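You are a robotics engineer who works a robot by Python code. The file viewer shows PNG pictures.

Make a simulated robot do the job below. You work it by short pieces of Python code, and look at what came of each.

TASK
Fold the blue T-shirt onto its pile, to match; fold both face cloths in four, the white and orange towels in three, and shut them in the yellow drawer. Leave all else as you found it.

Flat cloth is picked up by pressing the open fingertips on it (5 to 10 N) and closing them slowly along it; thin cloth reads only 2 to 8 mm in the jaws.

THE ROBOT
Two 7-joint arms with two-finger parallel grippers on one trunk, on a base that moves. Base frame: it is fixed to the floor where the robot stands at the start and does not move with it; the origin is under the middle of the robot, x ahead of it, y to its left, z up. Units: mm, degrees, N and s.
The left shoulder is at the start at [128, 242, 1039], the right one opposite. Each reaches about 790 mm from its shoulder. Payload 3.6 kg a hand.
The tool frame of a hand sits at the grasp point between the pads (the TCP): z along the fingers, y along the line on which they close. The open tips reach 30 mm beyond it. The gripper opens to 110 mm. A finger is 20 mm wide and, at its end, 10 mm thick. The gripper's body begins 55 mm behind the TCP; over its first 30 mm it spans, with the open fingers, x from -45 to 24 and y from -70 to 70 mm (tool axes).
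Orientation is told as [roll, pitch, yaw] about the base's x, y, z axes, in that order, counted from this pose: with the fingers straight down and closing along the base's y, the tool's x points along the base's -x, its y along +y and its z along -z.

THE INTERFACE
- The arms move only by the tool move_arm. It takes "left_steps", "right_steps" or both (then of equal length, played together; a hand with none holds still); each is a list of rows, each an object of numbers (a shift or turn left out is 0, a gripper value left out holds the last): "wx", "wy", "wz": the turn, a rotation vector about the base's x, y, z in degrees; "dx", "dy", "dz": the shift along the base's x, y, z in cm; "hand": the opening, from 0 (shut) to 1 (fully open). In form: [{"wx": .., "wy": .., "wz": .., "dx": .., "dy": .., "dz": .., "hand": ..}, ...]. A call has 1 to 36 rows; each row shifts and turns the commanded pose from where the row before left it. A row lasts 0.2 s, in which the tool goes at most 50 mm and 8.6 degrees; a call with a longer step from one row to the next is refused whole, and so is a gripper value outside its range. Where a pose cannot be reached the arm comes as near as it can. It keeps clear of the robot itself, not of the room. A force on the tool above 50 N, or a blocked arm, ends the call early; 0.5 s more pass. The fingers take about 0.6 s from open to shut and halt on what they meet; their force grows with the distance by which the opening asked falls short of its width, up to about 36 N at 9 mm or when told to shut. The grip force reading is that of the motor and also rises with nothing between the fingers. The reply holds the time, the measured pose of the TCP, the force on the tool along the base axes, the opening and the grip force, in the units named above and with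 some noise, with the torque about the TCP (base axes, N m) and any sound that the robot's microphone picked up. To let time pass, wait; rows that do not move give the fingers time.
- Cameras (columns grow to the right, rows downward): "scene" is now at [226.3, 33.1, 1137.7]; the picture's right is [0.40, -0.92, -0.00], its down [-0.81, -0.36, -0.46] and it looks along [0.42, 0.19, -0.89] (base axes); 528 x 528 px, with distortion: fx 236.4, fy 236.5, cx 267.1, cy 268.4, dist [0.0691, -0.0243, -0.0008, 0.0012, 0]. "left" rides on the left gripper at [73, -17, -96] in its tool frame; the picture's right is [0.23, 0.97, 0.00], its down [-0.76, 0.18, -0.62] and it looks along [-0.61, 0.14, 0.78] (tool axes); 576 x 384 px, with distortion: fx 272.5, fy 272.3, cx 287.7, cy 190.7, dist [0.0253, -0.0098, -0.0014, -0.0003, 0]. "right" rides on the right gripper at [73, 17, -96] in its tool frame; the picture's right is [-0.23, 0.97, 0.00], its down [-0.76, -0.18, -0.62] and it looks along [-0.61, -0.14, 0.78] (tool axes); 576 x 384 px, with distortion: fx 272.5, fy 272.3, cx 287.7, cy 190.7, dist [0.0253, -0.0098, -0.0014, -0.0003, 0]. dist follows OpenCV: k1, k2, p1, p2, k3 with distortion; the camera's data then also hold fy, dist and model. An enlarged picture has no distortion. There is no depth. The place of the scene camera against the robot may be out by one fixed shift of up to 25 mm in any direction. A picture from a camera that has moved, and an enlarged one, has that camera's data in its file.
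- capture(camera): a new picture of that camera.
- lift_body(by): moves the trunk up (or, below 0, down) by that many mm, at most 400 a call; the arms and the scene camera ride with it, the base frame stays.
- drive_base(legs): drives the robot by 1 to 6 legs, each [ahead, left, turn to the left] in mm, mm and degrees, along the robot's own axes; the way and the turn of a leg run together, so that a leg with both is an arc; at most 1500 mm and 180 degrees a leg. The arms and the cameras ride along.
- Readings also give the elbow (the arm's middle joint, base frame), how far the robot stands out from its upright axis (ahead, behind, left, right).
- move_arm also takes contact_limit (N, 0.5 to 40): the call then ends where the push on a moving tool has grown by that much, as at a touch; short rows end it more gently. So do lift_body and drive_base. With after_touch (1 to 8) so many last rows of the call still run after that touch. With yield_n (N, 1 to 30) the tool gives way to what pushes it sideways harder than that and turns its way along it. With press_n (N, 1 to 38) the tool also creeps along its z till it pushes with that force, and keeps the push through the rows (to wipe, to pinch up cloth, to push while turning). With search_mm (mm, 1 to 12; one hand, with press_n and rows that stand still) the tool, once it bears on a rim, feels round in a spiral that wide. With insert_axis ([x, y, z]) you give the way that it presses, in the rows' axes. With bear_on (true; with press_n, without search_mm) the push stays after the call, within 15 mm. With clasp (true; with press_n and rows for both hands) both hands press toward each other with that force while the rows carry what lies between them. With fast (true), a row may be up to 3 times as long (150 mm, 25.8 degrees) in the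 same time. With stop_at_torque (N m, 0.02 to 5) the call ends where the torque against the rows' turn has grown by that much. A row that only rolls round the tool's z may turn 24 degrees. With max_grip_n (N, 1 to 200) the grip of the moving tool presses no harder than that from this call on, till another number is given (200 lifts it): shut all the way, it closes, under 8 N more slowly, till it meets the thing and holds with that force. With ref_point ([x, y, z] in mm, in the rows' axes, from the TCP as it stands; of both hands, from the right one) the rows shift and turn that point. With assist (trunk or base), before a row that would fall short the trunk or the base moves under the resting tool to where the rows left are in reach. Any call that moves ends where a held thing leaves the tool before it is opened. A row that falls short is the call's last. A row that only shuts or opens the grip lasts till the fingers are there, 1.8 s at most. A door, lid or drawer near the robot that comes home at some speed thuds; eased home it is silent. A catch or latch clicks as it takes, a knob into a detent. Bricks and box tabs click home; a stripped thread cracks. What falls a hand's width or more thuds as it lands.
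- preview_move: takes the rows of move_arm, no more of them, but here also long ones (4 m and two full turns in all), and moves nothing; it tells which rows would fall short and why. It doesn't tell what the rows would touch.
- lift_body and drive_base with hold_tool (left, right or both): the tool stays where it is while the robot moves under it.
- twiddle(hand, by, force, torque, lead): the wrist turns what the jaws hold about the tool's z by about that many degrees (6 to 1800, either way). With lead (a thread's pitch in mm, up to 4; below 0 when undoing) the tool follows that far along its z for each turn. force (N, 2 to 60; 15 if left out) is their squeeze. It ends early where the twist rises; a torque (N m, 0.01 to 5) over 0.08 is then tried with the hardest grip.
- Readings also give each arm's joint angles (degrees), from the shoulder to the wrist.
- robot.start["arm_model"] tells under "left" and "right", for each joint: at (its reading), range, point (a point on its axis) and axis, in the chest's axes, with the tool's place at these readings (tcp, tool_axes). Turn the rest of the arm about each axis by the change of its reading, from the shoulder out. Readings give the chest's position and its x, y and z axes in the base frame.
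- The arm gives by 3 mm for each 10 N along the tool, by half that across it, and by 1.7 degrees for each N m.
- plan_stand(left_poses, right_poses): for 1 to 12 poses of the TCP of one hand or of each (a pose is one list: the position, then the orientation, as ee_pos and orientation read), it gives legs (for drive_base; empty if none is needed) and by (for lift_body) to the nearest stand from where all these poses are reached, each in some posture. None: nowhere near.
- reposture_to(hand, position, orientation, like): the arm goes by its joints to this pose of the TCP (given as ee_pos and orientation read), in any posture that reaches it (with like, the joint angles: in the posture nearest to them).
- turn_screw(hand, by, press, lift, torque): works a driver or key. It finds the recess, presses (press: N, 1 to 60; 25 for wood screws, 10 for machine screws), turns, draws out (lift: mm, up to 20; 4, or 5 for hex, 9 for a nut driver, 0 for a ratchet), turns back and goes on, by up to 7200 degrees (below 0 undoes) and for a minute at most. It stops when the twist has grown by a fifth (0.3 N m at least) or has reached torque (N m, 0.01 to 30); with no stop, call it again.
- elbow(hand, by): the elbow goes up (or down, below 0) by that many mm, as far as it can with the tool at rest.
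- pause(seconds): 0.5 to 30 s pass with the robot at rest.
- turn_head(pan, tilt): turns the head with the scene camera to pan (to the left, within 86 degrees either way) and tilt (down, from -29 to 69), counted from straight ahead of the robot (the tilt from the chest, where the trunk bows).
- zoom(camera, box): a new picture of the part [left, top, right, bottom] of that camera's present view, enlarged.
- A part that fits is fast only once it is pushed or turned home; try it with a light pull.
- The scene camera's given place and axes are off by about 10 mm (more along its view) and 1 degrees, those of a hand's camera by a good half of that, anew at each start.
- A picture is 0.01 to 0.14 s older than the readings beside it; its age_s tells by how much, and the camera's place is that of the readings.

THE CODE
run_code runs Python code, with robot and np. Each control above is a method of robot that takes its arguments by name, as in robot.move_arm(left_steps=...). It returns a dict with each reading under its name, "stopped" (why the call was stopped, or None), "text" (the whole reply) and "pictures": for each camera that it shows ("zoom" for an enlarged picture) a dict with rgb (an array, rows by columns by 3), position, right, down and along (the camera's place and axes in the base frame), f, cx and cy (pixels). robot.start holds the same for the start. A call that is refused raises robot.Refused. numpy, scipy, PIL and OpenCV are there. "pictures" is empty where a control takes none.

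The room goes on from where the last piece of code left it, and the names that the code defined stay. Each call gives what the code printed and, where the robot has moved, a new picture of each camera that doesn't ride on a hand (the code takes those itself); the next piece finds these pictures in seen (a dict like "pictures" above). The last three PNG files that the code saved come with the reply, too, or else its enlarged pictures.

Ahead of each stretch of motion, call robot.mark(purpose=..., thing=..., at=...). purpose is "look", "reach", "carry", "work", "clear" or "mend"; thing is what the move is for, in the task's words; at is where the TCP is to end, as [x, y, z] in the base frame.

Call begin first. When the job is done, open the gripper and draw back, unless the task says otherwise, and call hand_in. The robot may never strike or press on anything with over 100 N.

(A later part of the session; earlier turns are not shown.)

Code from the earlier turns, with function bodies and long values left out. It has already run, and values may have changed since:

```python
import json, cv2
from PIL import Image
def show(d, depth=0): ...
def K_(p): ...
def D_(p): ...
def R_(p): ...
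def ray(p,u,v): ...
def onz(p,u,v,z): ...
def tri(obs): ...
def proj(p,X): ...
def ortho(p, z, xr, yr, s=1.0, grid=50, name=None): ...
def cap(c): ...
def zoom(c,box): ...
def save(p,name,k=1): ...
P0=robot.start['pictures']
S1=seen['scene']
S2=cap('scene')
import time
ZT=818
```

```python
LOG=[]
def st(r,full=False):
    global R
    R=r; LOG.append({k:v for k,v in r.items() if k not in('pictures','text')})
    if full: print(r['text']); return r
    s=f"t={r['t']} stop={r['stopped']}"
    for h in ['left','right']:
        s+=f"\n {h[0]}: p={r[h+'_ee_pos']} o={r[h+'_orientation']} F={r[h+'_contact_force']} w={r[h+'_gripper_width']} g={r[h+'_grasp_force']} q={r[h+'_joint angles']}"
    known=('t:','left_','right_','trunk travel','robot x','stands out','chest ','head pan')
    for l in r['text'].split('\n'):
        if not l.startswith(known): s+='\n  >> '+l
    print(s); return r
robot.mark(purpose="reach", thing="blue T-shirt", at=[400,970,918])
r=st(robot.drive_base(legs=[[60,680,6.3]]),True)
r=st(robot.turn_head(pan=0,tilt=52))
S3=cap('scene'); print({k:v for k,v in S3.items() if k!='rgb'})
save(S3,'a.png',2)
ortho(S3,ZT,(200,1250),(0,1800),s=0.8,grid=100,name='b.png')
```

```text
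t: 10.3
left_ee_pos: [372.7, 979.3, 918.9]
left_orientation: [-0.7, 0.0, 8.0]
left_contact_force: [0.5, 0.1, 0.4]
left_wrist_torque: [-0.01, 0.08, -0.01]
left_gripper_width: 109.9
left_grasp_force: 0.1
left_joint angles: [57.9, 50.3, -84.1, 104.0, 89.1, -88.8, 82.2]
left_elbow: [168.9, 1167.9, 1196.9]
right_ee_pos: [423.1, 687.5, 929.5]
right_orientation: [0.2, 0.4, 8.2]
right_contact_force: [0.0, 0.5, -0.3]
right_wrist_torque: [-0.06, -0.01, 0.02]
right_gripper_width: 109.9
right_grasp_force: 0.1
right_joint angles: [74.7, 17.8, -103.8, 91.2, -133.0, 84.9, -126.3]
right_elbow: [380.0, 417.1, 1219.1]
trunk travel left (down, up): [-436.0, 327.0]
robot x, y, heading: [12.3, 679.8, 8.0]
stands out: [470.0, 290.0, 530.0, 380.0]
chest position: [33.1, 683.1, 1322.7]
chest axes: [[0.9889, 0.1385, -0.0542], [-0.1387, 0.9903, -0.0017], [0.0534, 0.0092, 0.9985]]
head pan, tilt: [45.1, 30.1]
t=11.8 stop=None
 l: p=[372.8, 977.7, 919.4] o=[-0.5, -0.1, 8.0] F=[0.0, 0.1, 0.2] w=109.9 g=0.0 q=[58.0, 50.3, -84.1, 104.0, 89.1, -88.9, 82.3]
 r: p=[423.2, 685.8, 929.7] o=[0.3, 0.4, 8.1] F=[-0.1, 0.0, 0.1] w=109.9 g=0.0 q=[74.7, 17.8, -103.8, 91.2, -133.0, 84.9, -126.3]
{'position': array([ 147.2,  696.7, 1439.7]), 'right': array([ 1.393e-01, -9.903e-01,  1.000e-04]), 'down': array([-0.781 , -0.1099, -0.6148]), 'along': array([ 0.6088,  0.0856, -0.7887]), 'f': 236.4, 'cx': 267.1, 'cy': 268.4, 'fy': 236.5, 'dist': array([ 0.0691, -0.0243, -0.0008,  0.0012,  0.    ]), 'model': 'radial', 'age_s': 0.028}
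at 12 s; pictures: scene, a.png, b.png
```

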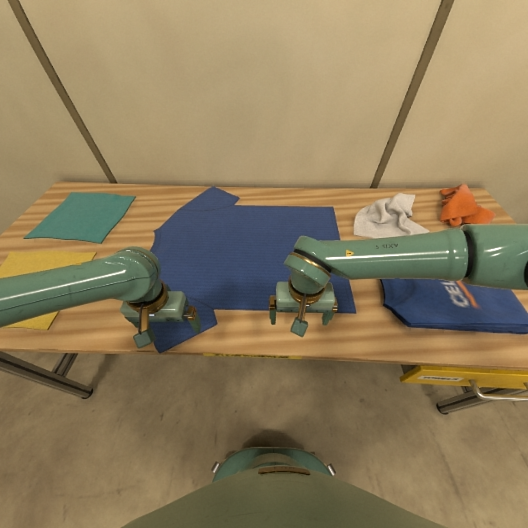

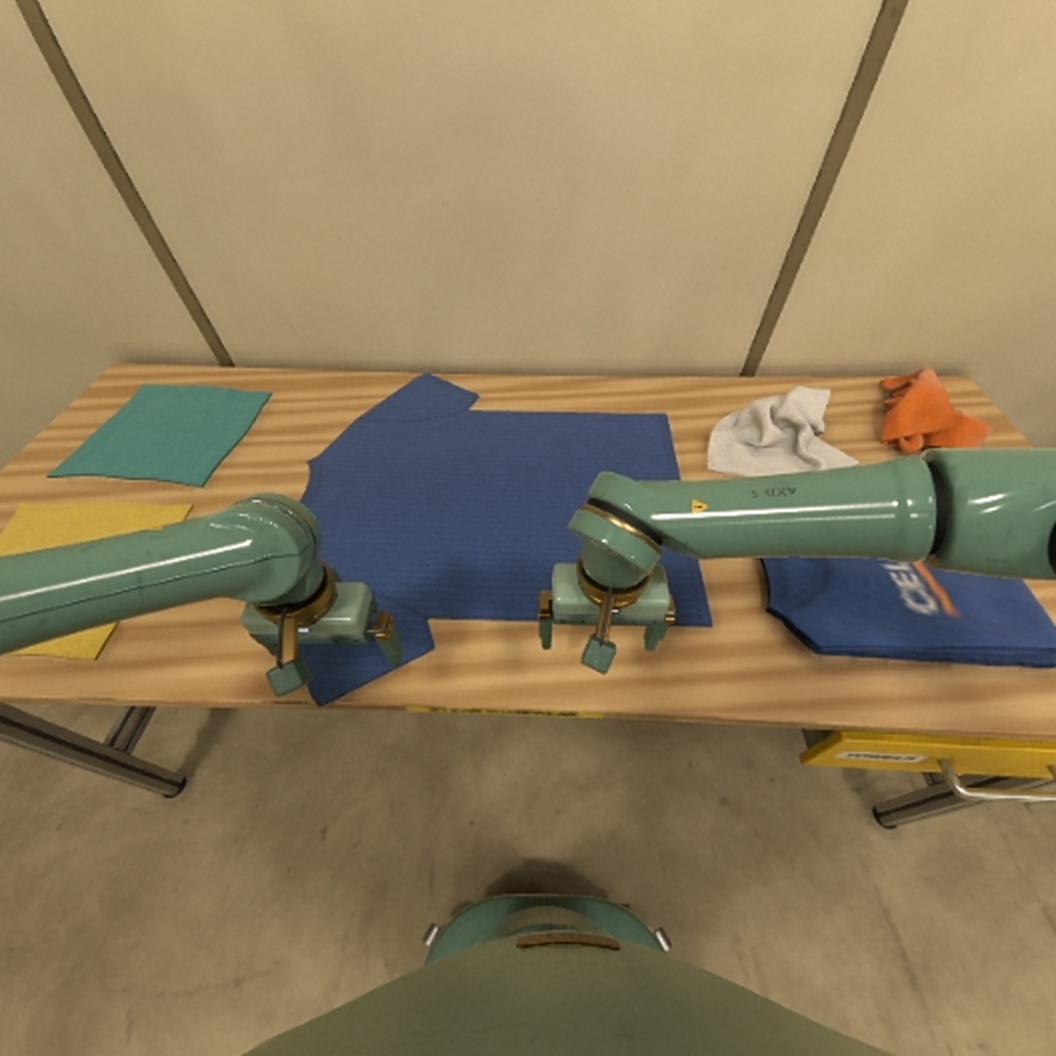

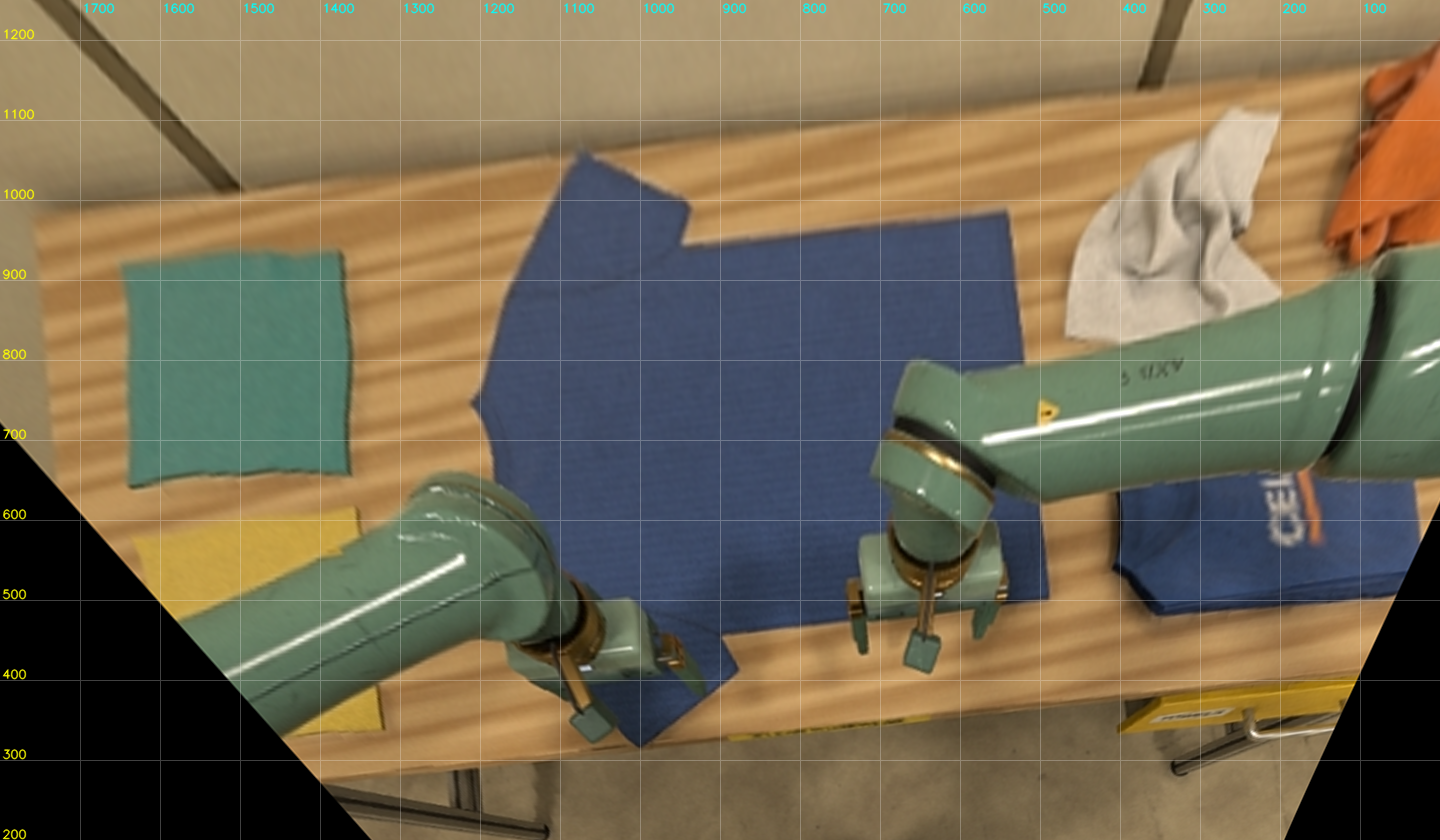

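```python
R3=R
def gridsave(p,name,k=2,step=50):
    im=cv2.resize(p['rgb'],None,fx=k,fy=k,interpolation=cv2.INTER_CUBIC)
    h,w=p['rgb'].shape[:2]
    for x in range(0,w,step):
        for y in range(0,h,step):
            cv2.drawMarker(im,(int((x+.5)*k),int((y+.5)*k)),(255,255,255),cv2.MARKER_CROSS,5,1)
    for x in range(0,w,step): cv2.putText(im,str(x),(int(x*k)+2,12),0,0.4,(0,255,255),1,cv2.LINE_AA)
    for y in range(0,h,step): cv2.putText(im,str(y),(2,int(y*k)-2),0,0.4,(255,255,0),1,cv2.LINE_AA)
    Image.fromarray(im).save(name)
Z3a=zoom('scene',[258,245,368,355]); Z3b=zoom('scene',[115,260,225,370])
L3=cap('left'); Rr3=cap('right')
gridsave(Z3a,'a.png'); gridsave(Z3b,'b.png')
Image.fromarray(np.vstack([cv2.resize(L3['rgb'],None,fx=2,fy=2,interpolation=cv2.INTER_CUBIC),cv2.resize(Rr3['rgb'],None,fx=2,fy=2,interpolation=cv2.INTER_CUBIC)])).save('c.png')
from scipy.spatial.transform import Rotation as Rot
R0m=np.diag([-1.,1.,-1.])
def ori2R(o): return Rot.from_euler('xyz',o,degrees=True).as_matrix()@R0m
def R2ori(M): return Rot.from_matrix(M@R0m).as_euler('xyz',degrees=True)
def tool(r,h): return np.array(r[h+'_ee_pos'],float), ori2R(r[h+'_orientation'])
for h,Z,H in [('right',Z3a,Rr3),('left',Z3b,L3)]:
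    p,M=tool(R3,h)
    for sy in (-1,1):
        pts=[p+M@np.array([sx*10,sy*yy,30]) for sx in(-1,1) for yy in (55,65)]
        print(h,sy,proj(Z,pts).round(0).tolist(),proj(H,pts).round(0).tolist())
```

```text
right -1 [[244.0, 323.0], [263.0, 323.0], [248.0, 358.0], [267.0, 358.0]] [[200.0, 187.0], [184.0, 191.0], [185.0, 159.0], [167.0, 162.0]]
right 1 [[34.0, 322.0], [15.0, 322.0], [34.0, 357.0], [14.0, 357.0]] [[396.0, 150.0], [416.0, 146.0], [397.0, 114.0], [419.0, 109.0]]
left -1 [[361.0, 275.0], [380.0, 275.0], [353.0, 311.0], [372.0, 311.0]] [[181.0, 149.0], [161.0, 145.0], [181.0, 113.0], [159.0, 109.0]]
left 1 [[151.0, 276.0], [132.0, 276.0], [139.0, 312.0], [120.0, 312.0]] [[377.0, 187.0], [392.0, 190.0], [393.0, 158.0], [410.0, 162.0]]
at 12 s; pictures: a.png, b.png, c.png
```

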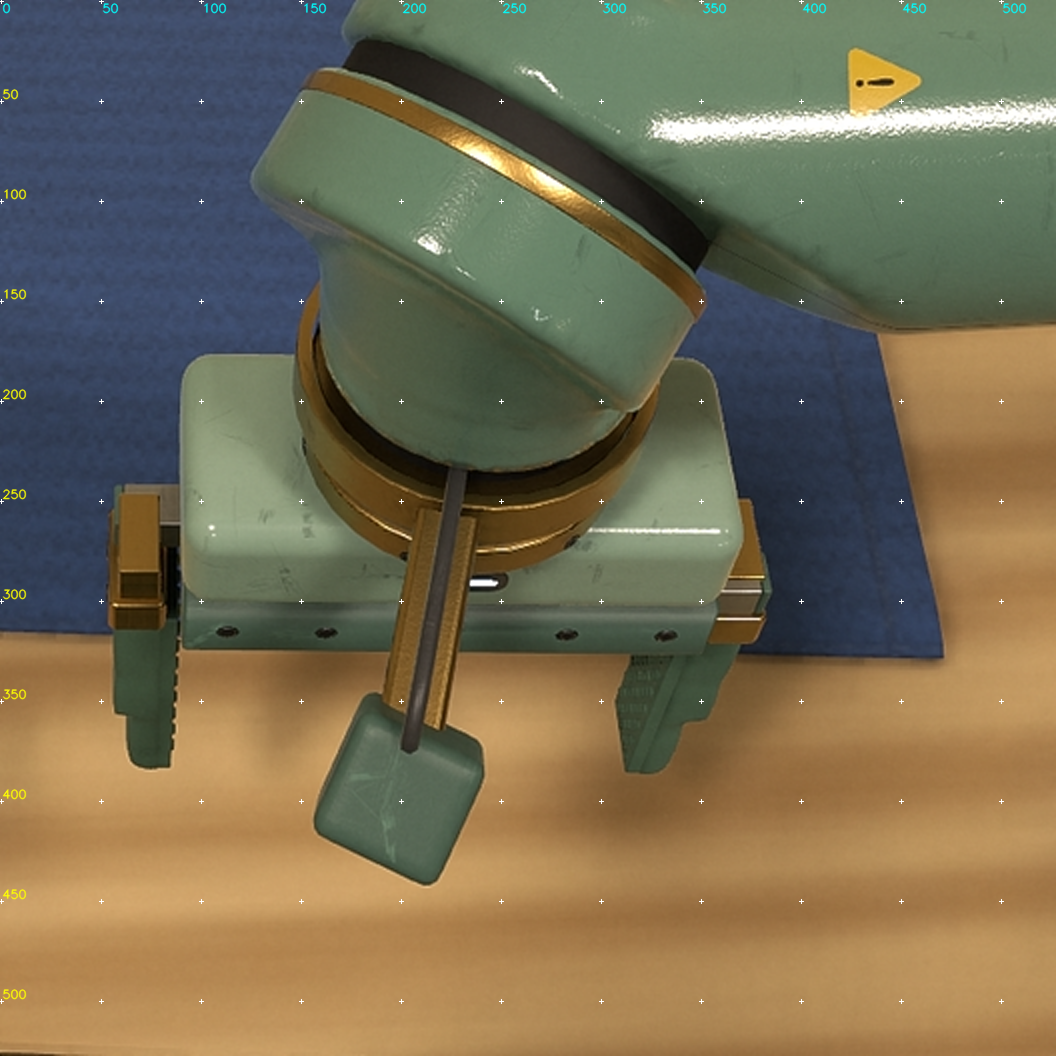

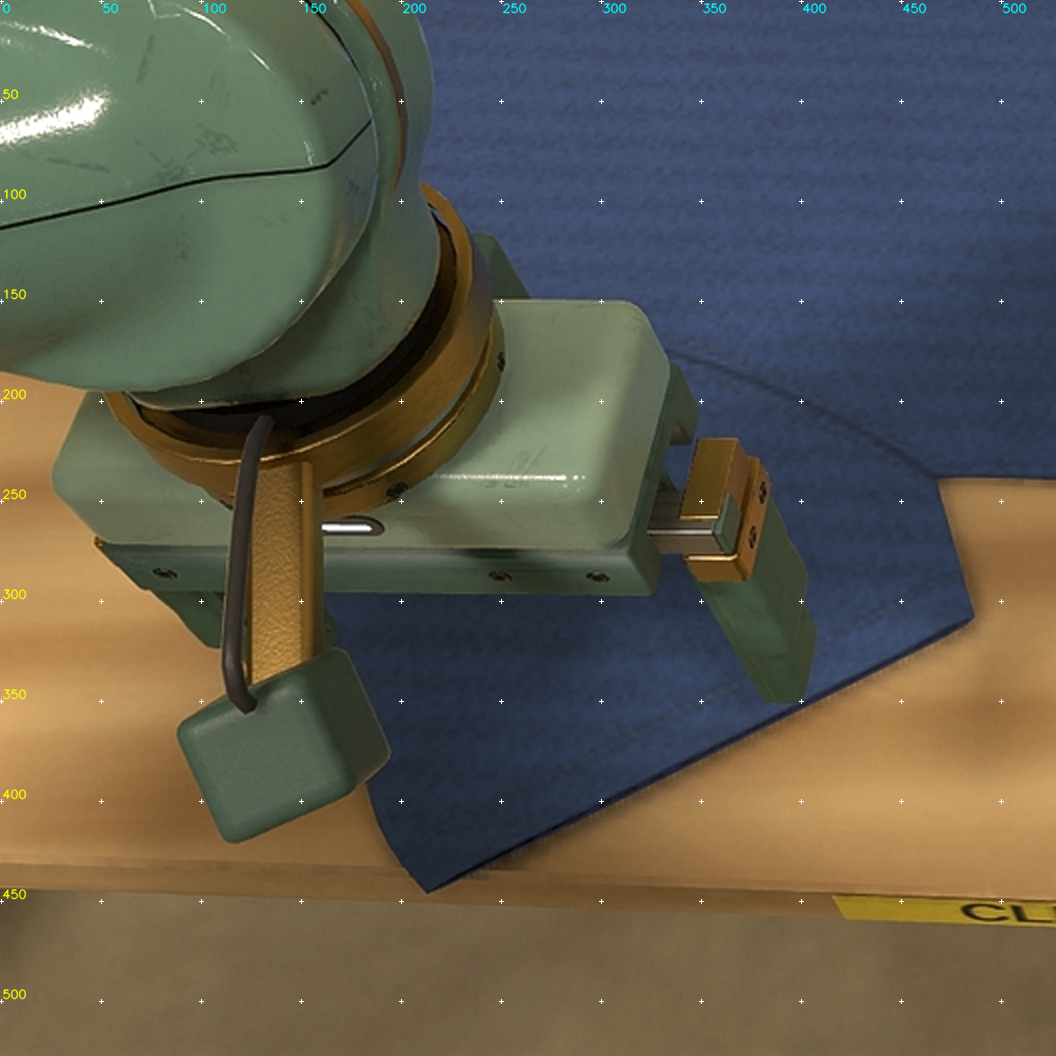

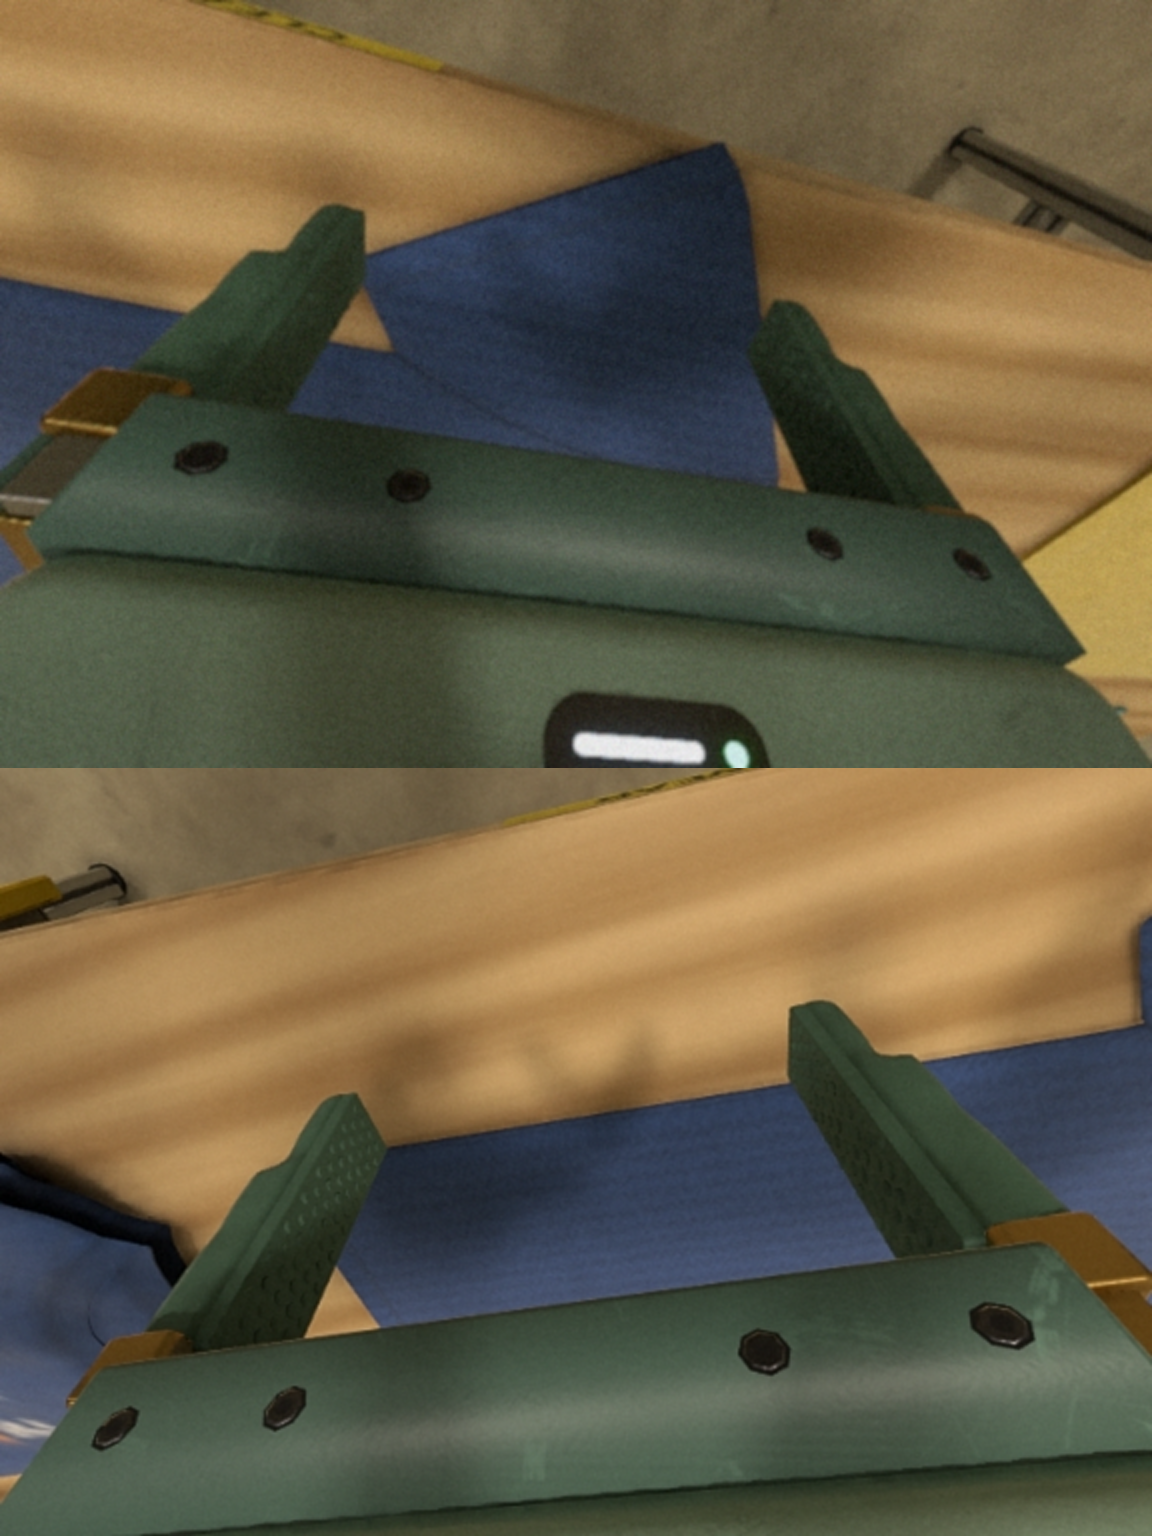

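```python
IM=dict(P0=P0['scene'],S1=S1,S2=S2,S3=S3,Z3a=Z3a,Z3b=Z3b,L0=P0['left'],R0=P0['right'],L3=L3,R3=Rr3)
def sheet(items,name,rad=12,k=8,cols=7):
    tiles=[]
    for lab,im,u,v in items:
        rgb=IM[im]['rgb'] if isinstance(im,str) else im['rgb']
        M=np.array([[k,0,(rad-u)*k],[0,k,(rad-v)*k]],float)
        t=cv2.warpAffine(rgb,M,(2*rad*k,2*rad*k),flags=cv2.INTER_CUBIC)
        c=rad*k
        for a,b in [((c-30,c),(c-8,c)),((c+8,c),(c+30,c)),((c,c-30),(c,c-8)),((c,c+8),(c,c+30))]: cv2.line(t,a,b,(255,0,0),1)
        cv2.putText(t,f'{lab} {im if isinstance(im,str) else ""} {u},{v}',(2,12),0,0.4,(255,255,255),1,cv2.LINE_AA)
        tiles.append(t)
    while len(tiles)%cols: tiles.append(np.zeros_like(tiles[0]))
    Image.fromarray(np.vstack([np.hstack(tiles[i:i+cols]) for i in range(0,len(tiles),cols)])).save(name)
obs=[('farhem','P0',215,40),('farhem','S2',331,292),('farhem','S3',333.5,207),
('w1','P0',315,84),('w1','S1',409,290),('w1','S2',397.5,343),('w1','S3',430,231),
('w2','P0',208,69),('w2','S1',317,264),('w2','S2',325.5,314),('w2','S3',354,234),
('dr','P0',155,224),('dr','S1',236,384),('dr','S2',275.5,424),('dr','S3',416,366),('dr','L0',393,119),
('cuff','Z3b',213,445),('cuff','L3',361,71),('pit','Z3b',468,239),('pit','L3',197,175.5),('pit','R3',572,127),
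('tealA','S2',221,244.5),('tealA','S3',135.5,196),('tealB','S2',183,258),('tealB','S3',101,243),('tealC','S2',163,245),('tealC','S3',24,238),
('fcuff','S2',266,253),('fcuff','S3',213,186),('tnr','P0',471,290),('tnr','R0',204,177),('tfr','P0',457,48),('tfr','S2',522,344),('tfr','S3',485,187),
('drR','P0',413,291),('drR','R0',260,143),('ylw','S2',178,261),('ylw','S3',96,252)]
sheet(obs,'a.png')
tips=[]
for im,rr in [('P0',robot.start),('S1',robot.start),('S2',robot.start)]:
    for h in ['left','right']:
        p,M=tool(rr,h)
        for sy in(-1,1):
            uv=proj(IM[im],p+M@np.array([10,sy*55,30]))[0]
            if 0<uv[0]<528 and 0<uv[1]<528: tips.append((f'{h[0]}{sy}',im,round(uv[0]),round(uv[1])))
sheet(tips,'b.png',rad=40,k=4,cols=4)
```

```text
at 12 s; pictures: a.png, b.png
```

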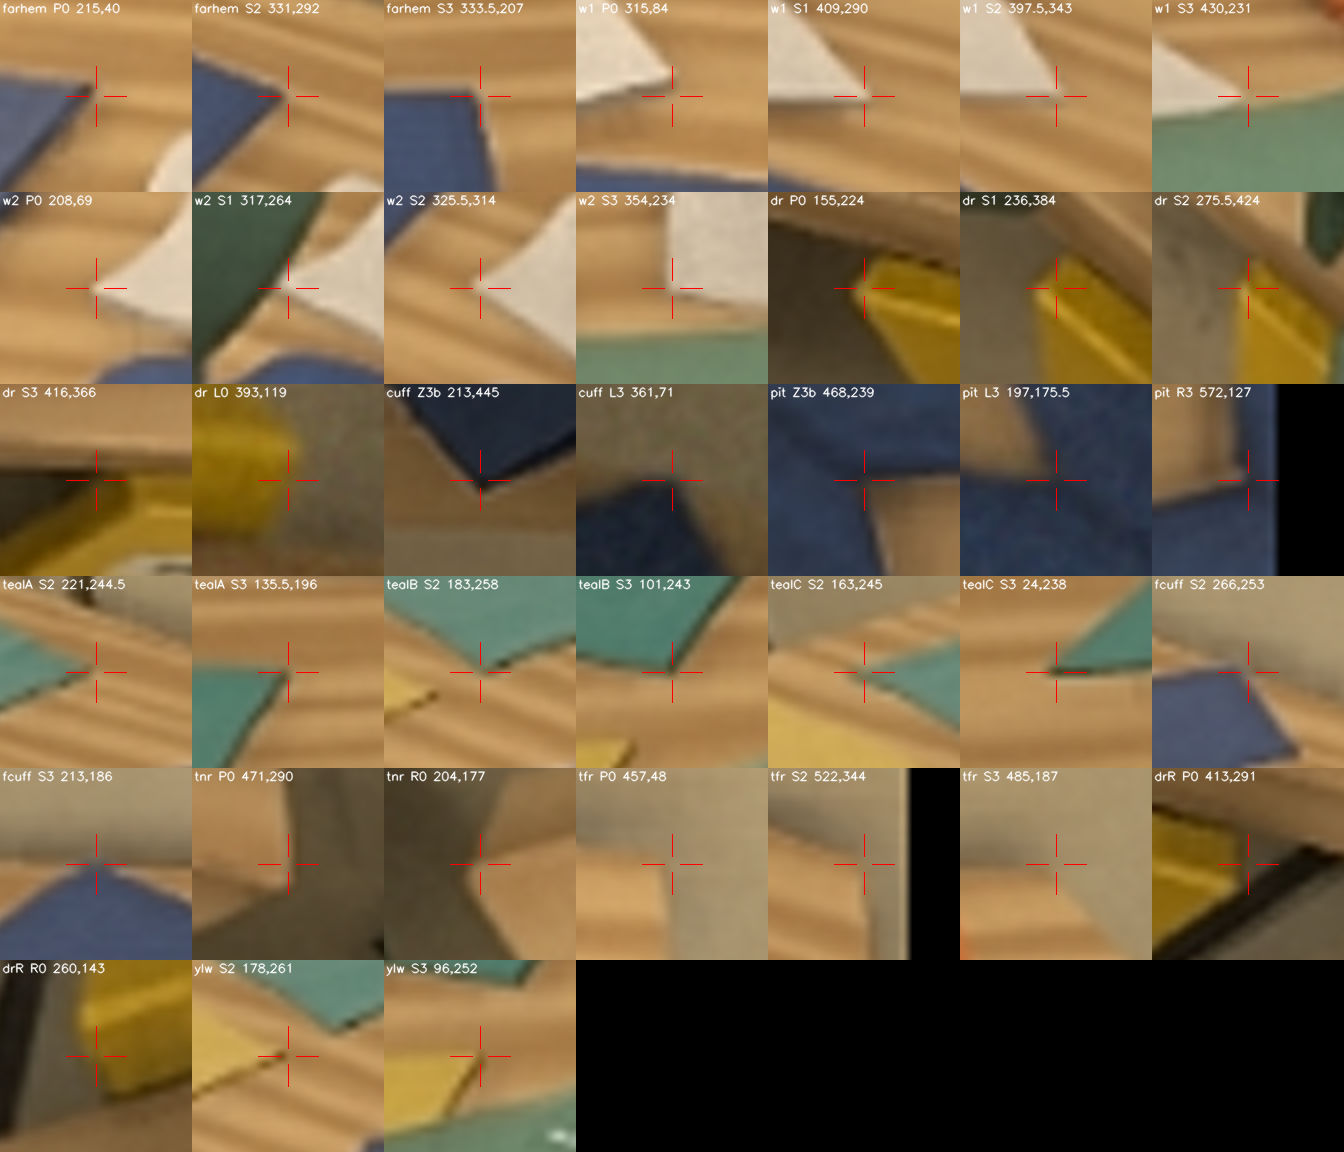

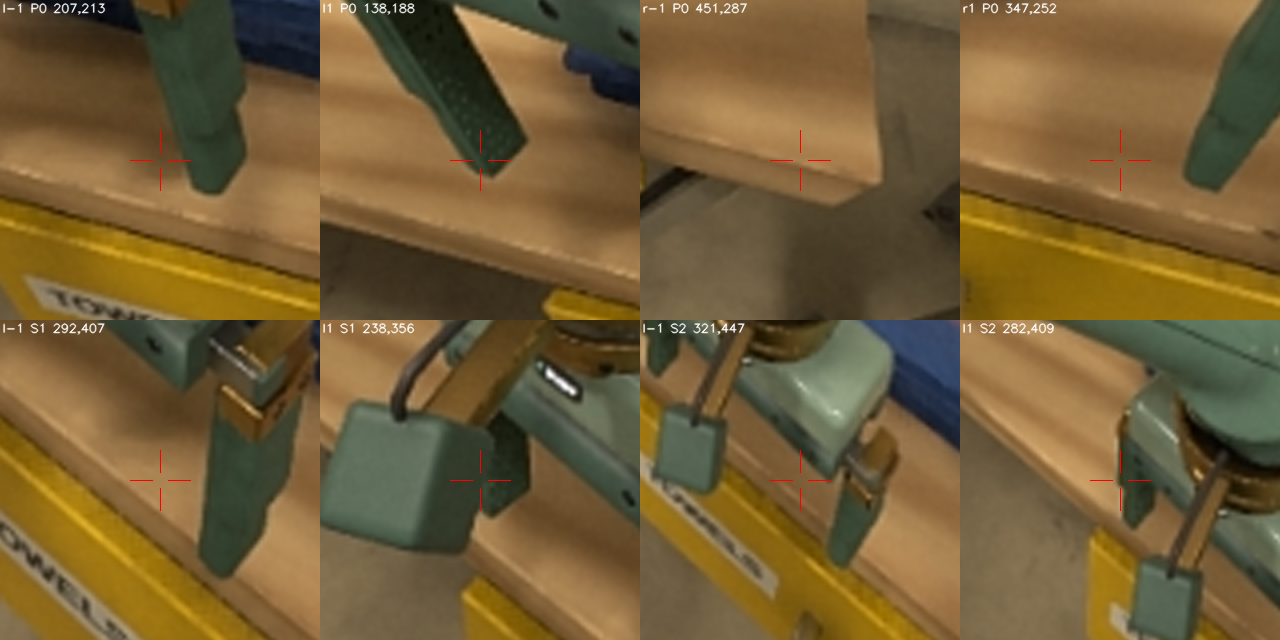

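```python
from scipy.optimize import least_squares
OBS=[('farhem','P0',215,39),('farhem','S2',331,292),('farhem','S3',333,206.4),
('w1','P0',315.6,81.6),('w1','S1',409.8,290.3),('w1','S2',397.7,343),('w1','S3',430,231.3),
('w2','P0',207.5,69),('w2','S1',316,263.7),('w2','S2',325,313.7),('w2','S3',353.4,234),
('dr','P0',153.2,224.6),('dr','S1',233.7,384.6),('dr','S2',274.2,424.4),('dr','L0',394.3,114.7),
('cuff','Z3b',213.3,446.4),('cuff','L3',361.3,71),('pit','Z3b',467.6,239),('pit','L3',196.3,175),('pit','R3',571.5,126.3),
('tealA','S2',220.6,244.7),('tealA','S3',135.6,195.4),('tealB','S2',183,258),('tealB','S3',101,243),('tealC','S2',162.2,245.5),('tealC','S3',23,238),
('fcuff','S2',265,252.2),('fcuff','S3',213,185.7),('tnr','P0',471.4,292.5),('tnr','R0',202.3,178.3),
('drR','P0',412,293.7),('drR','R0',258,138),('ylw','S2',177.7,261),('ylw','S3',96.2,251.6)]
RD={'P0':robot.start,'S1':robot.start,'S2':dict(robot.start,left_ee_pos=[397.3,246.4,918.4],right_ee_pos=[406.4,-49.1,928.8]),'L0':robot.start,'R0':robot.start,'S3':R3,'Z3a':R3,'Z3b':R3,'L3':R3,'R3':R3}
KIND={k:('left' if k[0]=='L' else 'right' if k[0]=='R' else 'scene') for k in IM}
TIPS=[('P0','left',10,-55,215,220.5),('P0','left',10,55,140.7,192.7),('P0','left',-10,55,149.7,183),('P0','right',10,55,371.5,259.7),
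('S1','left',10,-55,301.7,427.5),('S1','left',10,55,240.7,365.3),('S2','left',10,-55,328,466.5),('S2','left',10,55,285.3,421),
('Z3a','right',10,55,84.5,382),('Z3a','right',10,-55,312,385),('Z3a','right',-10,-55,307.5,349),('Z3b','left',10,-55,383,349),
('R3','right',10,55,395,119.5),('R3','right',-10,55,394,154),('R3','right',10,-55,178,163),('R3','right',-10,-55,193,188.5),
('L3','left',10,-55,182,106),('L3','left',-10,-55,182.5,142),('L3','left',10,55,387,151),('L3','left',-10,55,374,177)]
FLAT={'farhem','pit','tealA','tealB','tealC','ylw','w1','w2','fcuff'}
def corr(p,kind,c,heading):
    # c: scene rot3,tr3,shift3 | left rot3,tr3 | right rot3,tr3
    o={'scene':0,'left':9,'right':15}[kind]
    Rm=R_(p); Rn=Rot.from_rotvec(np.radians(c[o:o+3])).as_matrix()@Rm
    pos=np.array(p['position'],float)+Rm.T@c[o+3:o+6]
    if kind=='scene': pos=pos+Rot.from_euler('z',heading,degrees=True).apply(c[6:9])
    q=dict(p); q.update(position=pos,right=Rn[0],down=Rn[1],along=Rn[2]); return q
def bundle(zt_prior=None,verbose=True):
    names=sorted({o[0] for o in OBS})
    X0=np.array([tri([(IM[i],u,v) for n,i,u,v in OBS if n==nm])[0] for nm in names])
    for j,nm in enumerate(names):
        if nm in FLAT or nm=='tnr':
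            n,i,u,v=[o for o in OBS if o[0]==nm][0]; X0[j]=onz(IM[i],u,v,810)
    def res(x,split=False):
        c=x[:21]; zt=x[21]; e=x[22:28]; X=x[28:].reshape(-1,3)
        C={k:corr(IM[k],KIND[k],c,RD[k]['robot x, y, heading'][2]) for k in IM}
        r1=[];r2=[]
        for n,i,u,v in OBS:
            s=max(0.6,IM[i]['f']/450) if KIND[i]=='scene' else 2.0
            r1+=list((proj(C[i],X[names.index(n)])[0]-[u,v])/s)
        for i,h,tx,ty,u,v in TIPS:
            p,M=tool(RD[i],h); P=p+M@np.array([tx*0.95,ty,30])
            if KIND[i]=='scene': s=IM[i]['f']*2.0/np.linalg.norm(P-IM[i]['position'])+0.5; P=P+(e[:3] if h=='left' else e[3:])
            else: s=1.5
            r2+=list((proj(C[i],P)[0]-[u,v])/s)
        r3=list(c[0:3]/0.8)+list(c[3:6]/[7,7,12])+list(c[6:9]/14)+list(c[9:12]/0.6)+list(c[12:15]/5)+list(c[15:18]/0.6)+list(c[18:21]/5)+list(e/2)
        r4=[(X[j,2]-zt-2)/1.5 for j,nm in enumerate(names) if nm in FLAT]+[(X[j,2]-zt)/1. for j,nm in enumerate(names) if nm=='tnr']
        if zt_prior: r4.append((zt-zt_prior)/1.5)
        if split: return r1,r2
        return np.array(r1+r2+r3+r4)
    s=least_squares(res,np.r_[np.zeros(21),810,np.zeros(6),X0.ravel()],loss='soft_l1')
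    if verbose:
        print('scene',s.x[:9].round(2),'left',s.x[9:15].round(2),'right',s.x[15:21].round(2),'zt',s.x[21].round(1),'e',s.x[22:28].round(1))
        r1,r2=res(s.x,True); print(np.round(r1,1)); print(np.round(r2,1))
        for nm,X in zip(names,s.x[28:].reshape(-1,3)): print(nm,X.round(0))
    return s.x[:21],s.x[21]
CAL,ZT=bundle()
```

```text
scene [ -0.65   0.51   0.36 -10.14   1.3    8.9   15.04   8.66 -11.85] left [-0.29 -1.   -0.56 -2.06  5.51 -3.74] right [ 0.86  0.13  0.25  2.79 -4.48  3.41] zt 800.8 e [-2.4 -1.2 -1.6  2.5 -1.5  1. ]
[-0.2 -0.8 -0.1  0.   0.5  0.3 -0.6  0.2 -0.   0.1  1.1  0.4 -0.4 -0.5
  1.1  0.1 -1.2 -0.7 -0.3 -0.   0.2  0.   0.1  0.2 -0.1 -0.3  0.3  0.4
  0.5  0.2  0.6 -0.3  1.  -0.2 -0.1  0.2  0.5 -0.9 -0.2  1.   0.4 -0.4
 -0.1  0.4  0.5  0.5 -0.2  0.  -2.4  0.2  0.3 -0.5 -0.3  0.4  0.1 -0.4
 -0.1  0.1 -0.1  0.4  0.   0.1  0.1  0.1 -0.1 -0.1  0.1 -0. ]
[-0.5 -0.3 -0.3 -0.1 -0.3  0.   0.5 -0.1 -0.2 -0.5  0.1  0.9  0.4 -1.3
  1.2  0.7 -0.1  0.5 -0.6  0.3 -0.8  0.4  0.  -0.4 -0.1 -0.6  0.  -0.6
 -0.1 -0.2  0.5  1.1 -0.1  0.9 -0.3 -0.4  0.2 -0.3 -0.7  0.5]
cuff [ 339. 1032.  787.]
dr [406. 357. 769.]
drR [453. -87. 779.]
farhem [1018.  570.  801.]
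fcuff [1094. 1111.  803.]
pit [475. 925. 803.]
tealA [ 963. 1415.  803.]
tealB [ 677. 1397.  803.]
tealC [ 660. 1677.  803.]
tnr [ 474. -150.  801.]
w1 [912. 228. 803.]
w2 [860. 500. 803.]
ylw [ 637. 1389.  803.]
at 12 s; pictures: none, as the robot has not moved
```

```python
def heading(): return R['robot x, y, heading'][2]
def ccap(c='scene'): return corr(cap(c),c,CAL,heading())
def czoom(c,box): return corr(zoom(c,box),c,CAL,heading())
C3=corr(S3,'scene',CAL,8.0); C0=corr(P0['scene'],'scene',CAL,0.1); C2=corr(S2,'scene',CAL,0.1)
pts=[onz(C0,471.4,292.5,ZT),onz(C0,0,171,ZT),onz(C2,88.5,263,ZT),onz(corr(Z3b,'scene',CAL,8.0),0,429,ZT),onz(corr(Z3b,'scene',CAL,8.0),415,447,ZT)]
print(np.round(pts))
print(onz(C3,56,182,ZT),onz(C3,485,187.5,ZT))
TA=np.radians(6.1); TO=np.array([474.,-150.,0])
TR=Rot.from_euler('z',TA).as_matrix()
def B(u,v,z=0): return TO+TR@np.array([u,v,z],float)       # table -> base (z absolute)
def T(p): return TR.T@(np.array(p,float)-TO)
print([T(p).round(0) for p in pts], T(onz(C3,56,182,ZT)),T(onz(C3,485,187.5,ZT)))
def draw_grid(im,ur,vr,s,grid):
    ov=im.copy()
    for x in np.arange(np.ceil(ur[0]/grid)*grid,ur[1],grid):
        r=int(round((ur[1]-x)*s)); cv2.line(ov,(0,r),(im.shape[1],r),(255,255,255),1)
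    for y in np.arange(np.ceil(vr[0]/grid)*grid,vr[1],grid):
        c=int(round((vr[1]-y)*s)); cv2.line(ov,(c,0),(c,im.shape[0]),(255,255,255),1)
    im=cv2.addWeighted(im,0.8,ov,0.2,0)
    for x in np.arange(np.ceil(ur[0]/grid)*grid,ur[1],grid):
        r=int(round((ur[1]-x)*s)); cv2.putText(im,str(int(x)),(2,r-2),0,0.42,(255,255,0),1,cv2.LINE_AA)
    for y in np.arange(np.ceil(vr[0]/grid)*grid,vr[1],grid):
        c=int(round((vr[1]-y)*s)); cv2.putText(im,str(int(y)),(c+2,12),0,0.42,(0,255,255),1,cv2.LINE_AA)
    return im
def gam(im,g): return (255*(im/255.)**g).astype(np.uint8)
def top(ur,vr,z=None,s=1.5,name='a.png',cam='scene',pics=None,grid=50,tile=130,g=0.8):
    z=ZT+2 if z is None else z
    us=np.arange(ur[1],ur[0],-1/s); vs=np.arange(vr[1],vr[0],-1/s)
    V,U=np.meshgrid(vs,us); P=np.stack([U.ravel(),V.ravel(),np.full(U.size,z)],1)@TR.T+TO
    if pics is None:
        full=ccap(cam); pics=[full]
        if cam=='scene' and tile:
            uv=proj(full,P[::37]); H,W=full['rgb'].shape[:2]
            ok=(uv[:,0]>0)&(uv[:,0]<W)&(uv[:,1]>0)&(uv[:,1]<H); uv=uv[ok]
            lo=uv.min(0)-3; hi=uv.max(0)+3; stp=tile-12
            for x in np.arange(lo[0],hi[0]-6,stp):
                for y in np.arange(lo[1],hi[1]-6,stp):
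                    if not ((uv[:,0]>x)&(uv[:,0]<x+tile)&(uv[:,1]>y)&(uv[:,1]<y+tile)).any(): continue
                    x0=int(np.clip(x,0,W-tile)); y0=int(np.clip(y,0,H-tile))
                    pics.append(czoom(cam,[x0,y0,x0+tile,y0+tile]))
    im=np.zeros(U.shape+(3,),np.uint8)
    for p in pics:
        uv=proj(p,P).astype(np.float32); H,W=p['rgb'].shape[:2]
        m=((uv[:,0]>2)&(uv[:,0]<W-3)&(uv[:,1]>2)&(uv[:,1]<H-3)).reshape(U.shape)
        w=cv2.remap(p['rgb'],uv[:,0].reshape(U.shape),uv[:,1].reshape(U.shape),cv2.INTER_CUBIC)
        im[m]=w[m]
    if name: Image.fromarray(draw_grid(gam(im,g),ur,vr,s,grid) if grid else gam(im,g)).save(name)
    global LASTPICS; LASTPICS=pics
    return im
t0=time.time()
im=top((-50,800),(520,1420),s=1.4); print(time.time()-t0,len(LASTPICS))
PICS3=LASTPICS
print('robot',T(list(R['robot x, y, heading'][:2])+[0]),'L',T(R['left_ee_pos']),'R',T(R['right_ee_pos']))
top((0,450),(150,650),z=ZT+38,s=2,name='b.png',pics=[C3,C2]);
top((0,450),(150,650),z=ZT+38,s=2,name='c.png');
```

```text
[[ 474. -150.  801.]
 [ 378.  658.  801.]
 [ 263. 1718.  801.]
 [ 326. 1145.  801.]
 [ 351.  918.  801.]]
[1002.50823882 1807.91922648  800.75496186] [1231.59460286  -69.2775321   800.75496186]
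[array([ -0.,  -0., 801.]), array([-10., 814., 801.]), array([ -12., 1880.,  801.]), array([  -9., 1303.,  801.]), array([  -9., 1075.,  801.])] [ 733.572264   1890.67194124  800.75496186] [ 7.61882958e+02 -2.39674144e-01  8.00754962e+02]
3.854217290878296 8
robot [-370.84034784  873.85481999    0.        ] L [  19.2069933  1132.06882362  919.4       ] R [ 38.30314326 836.46586853 929.7       ]
at 12 s; pictures: a.png, b.png, c.png
```

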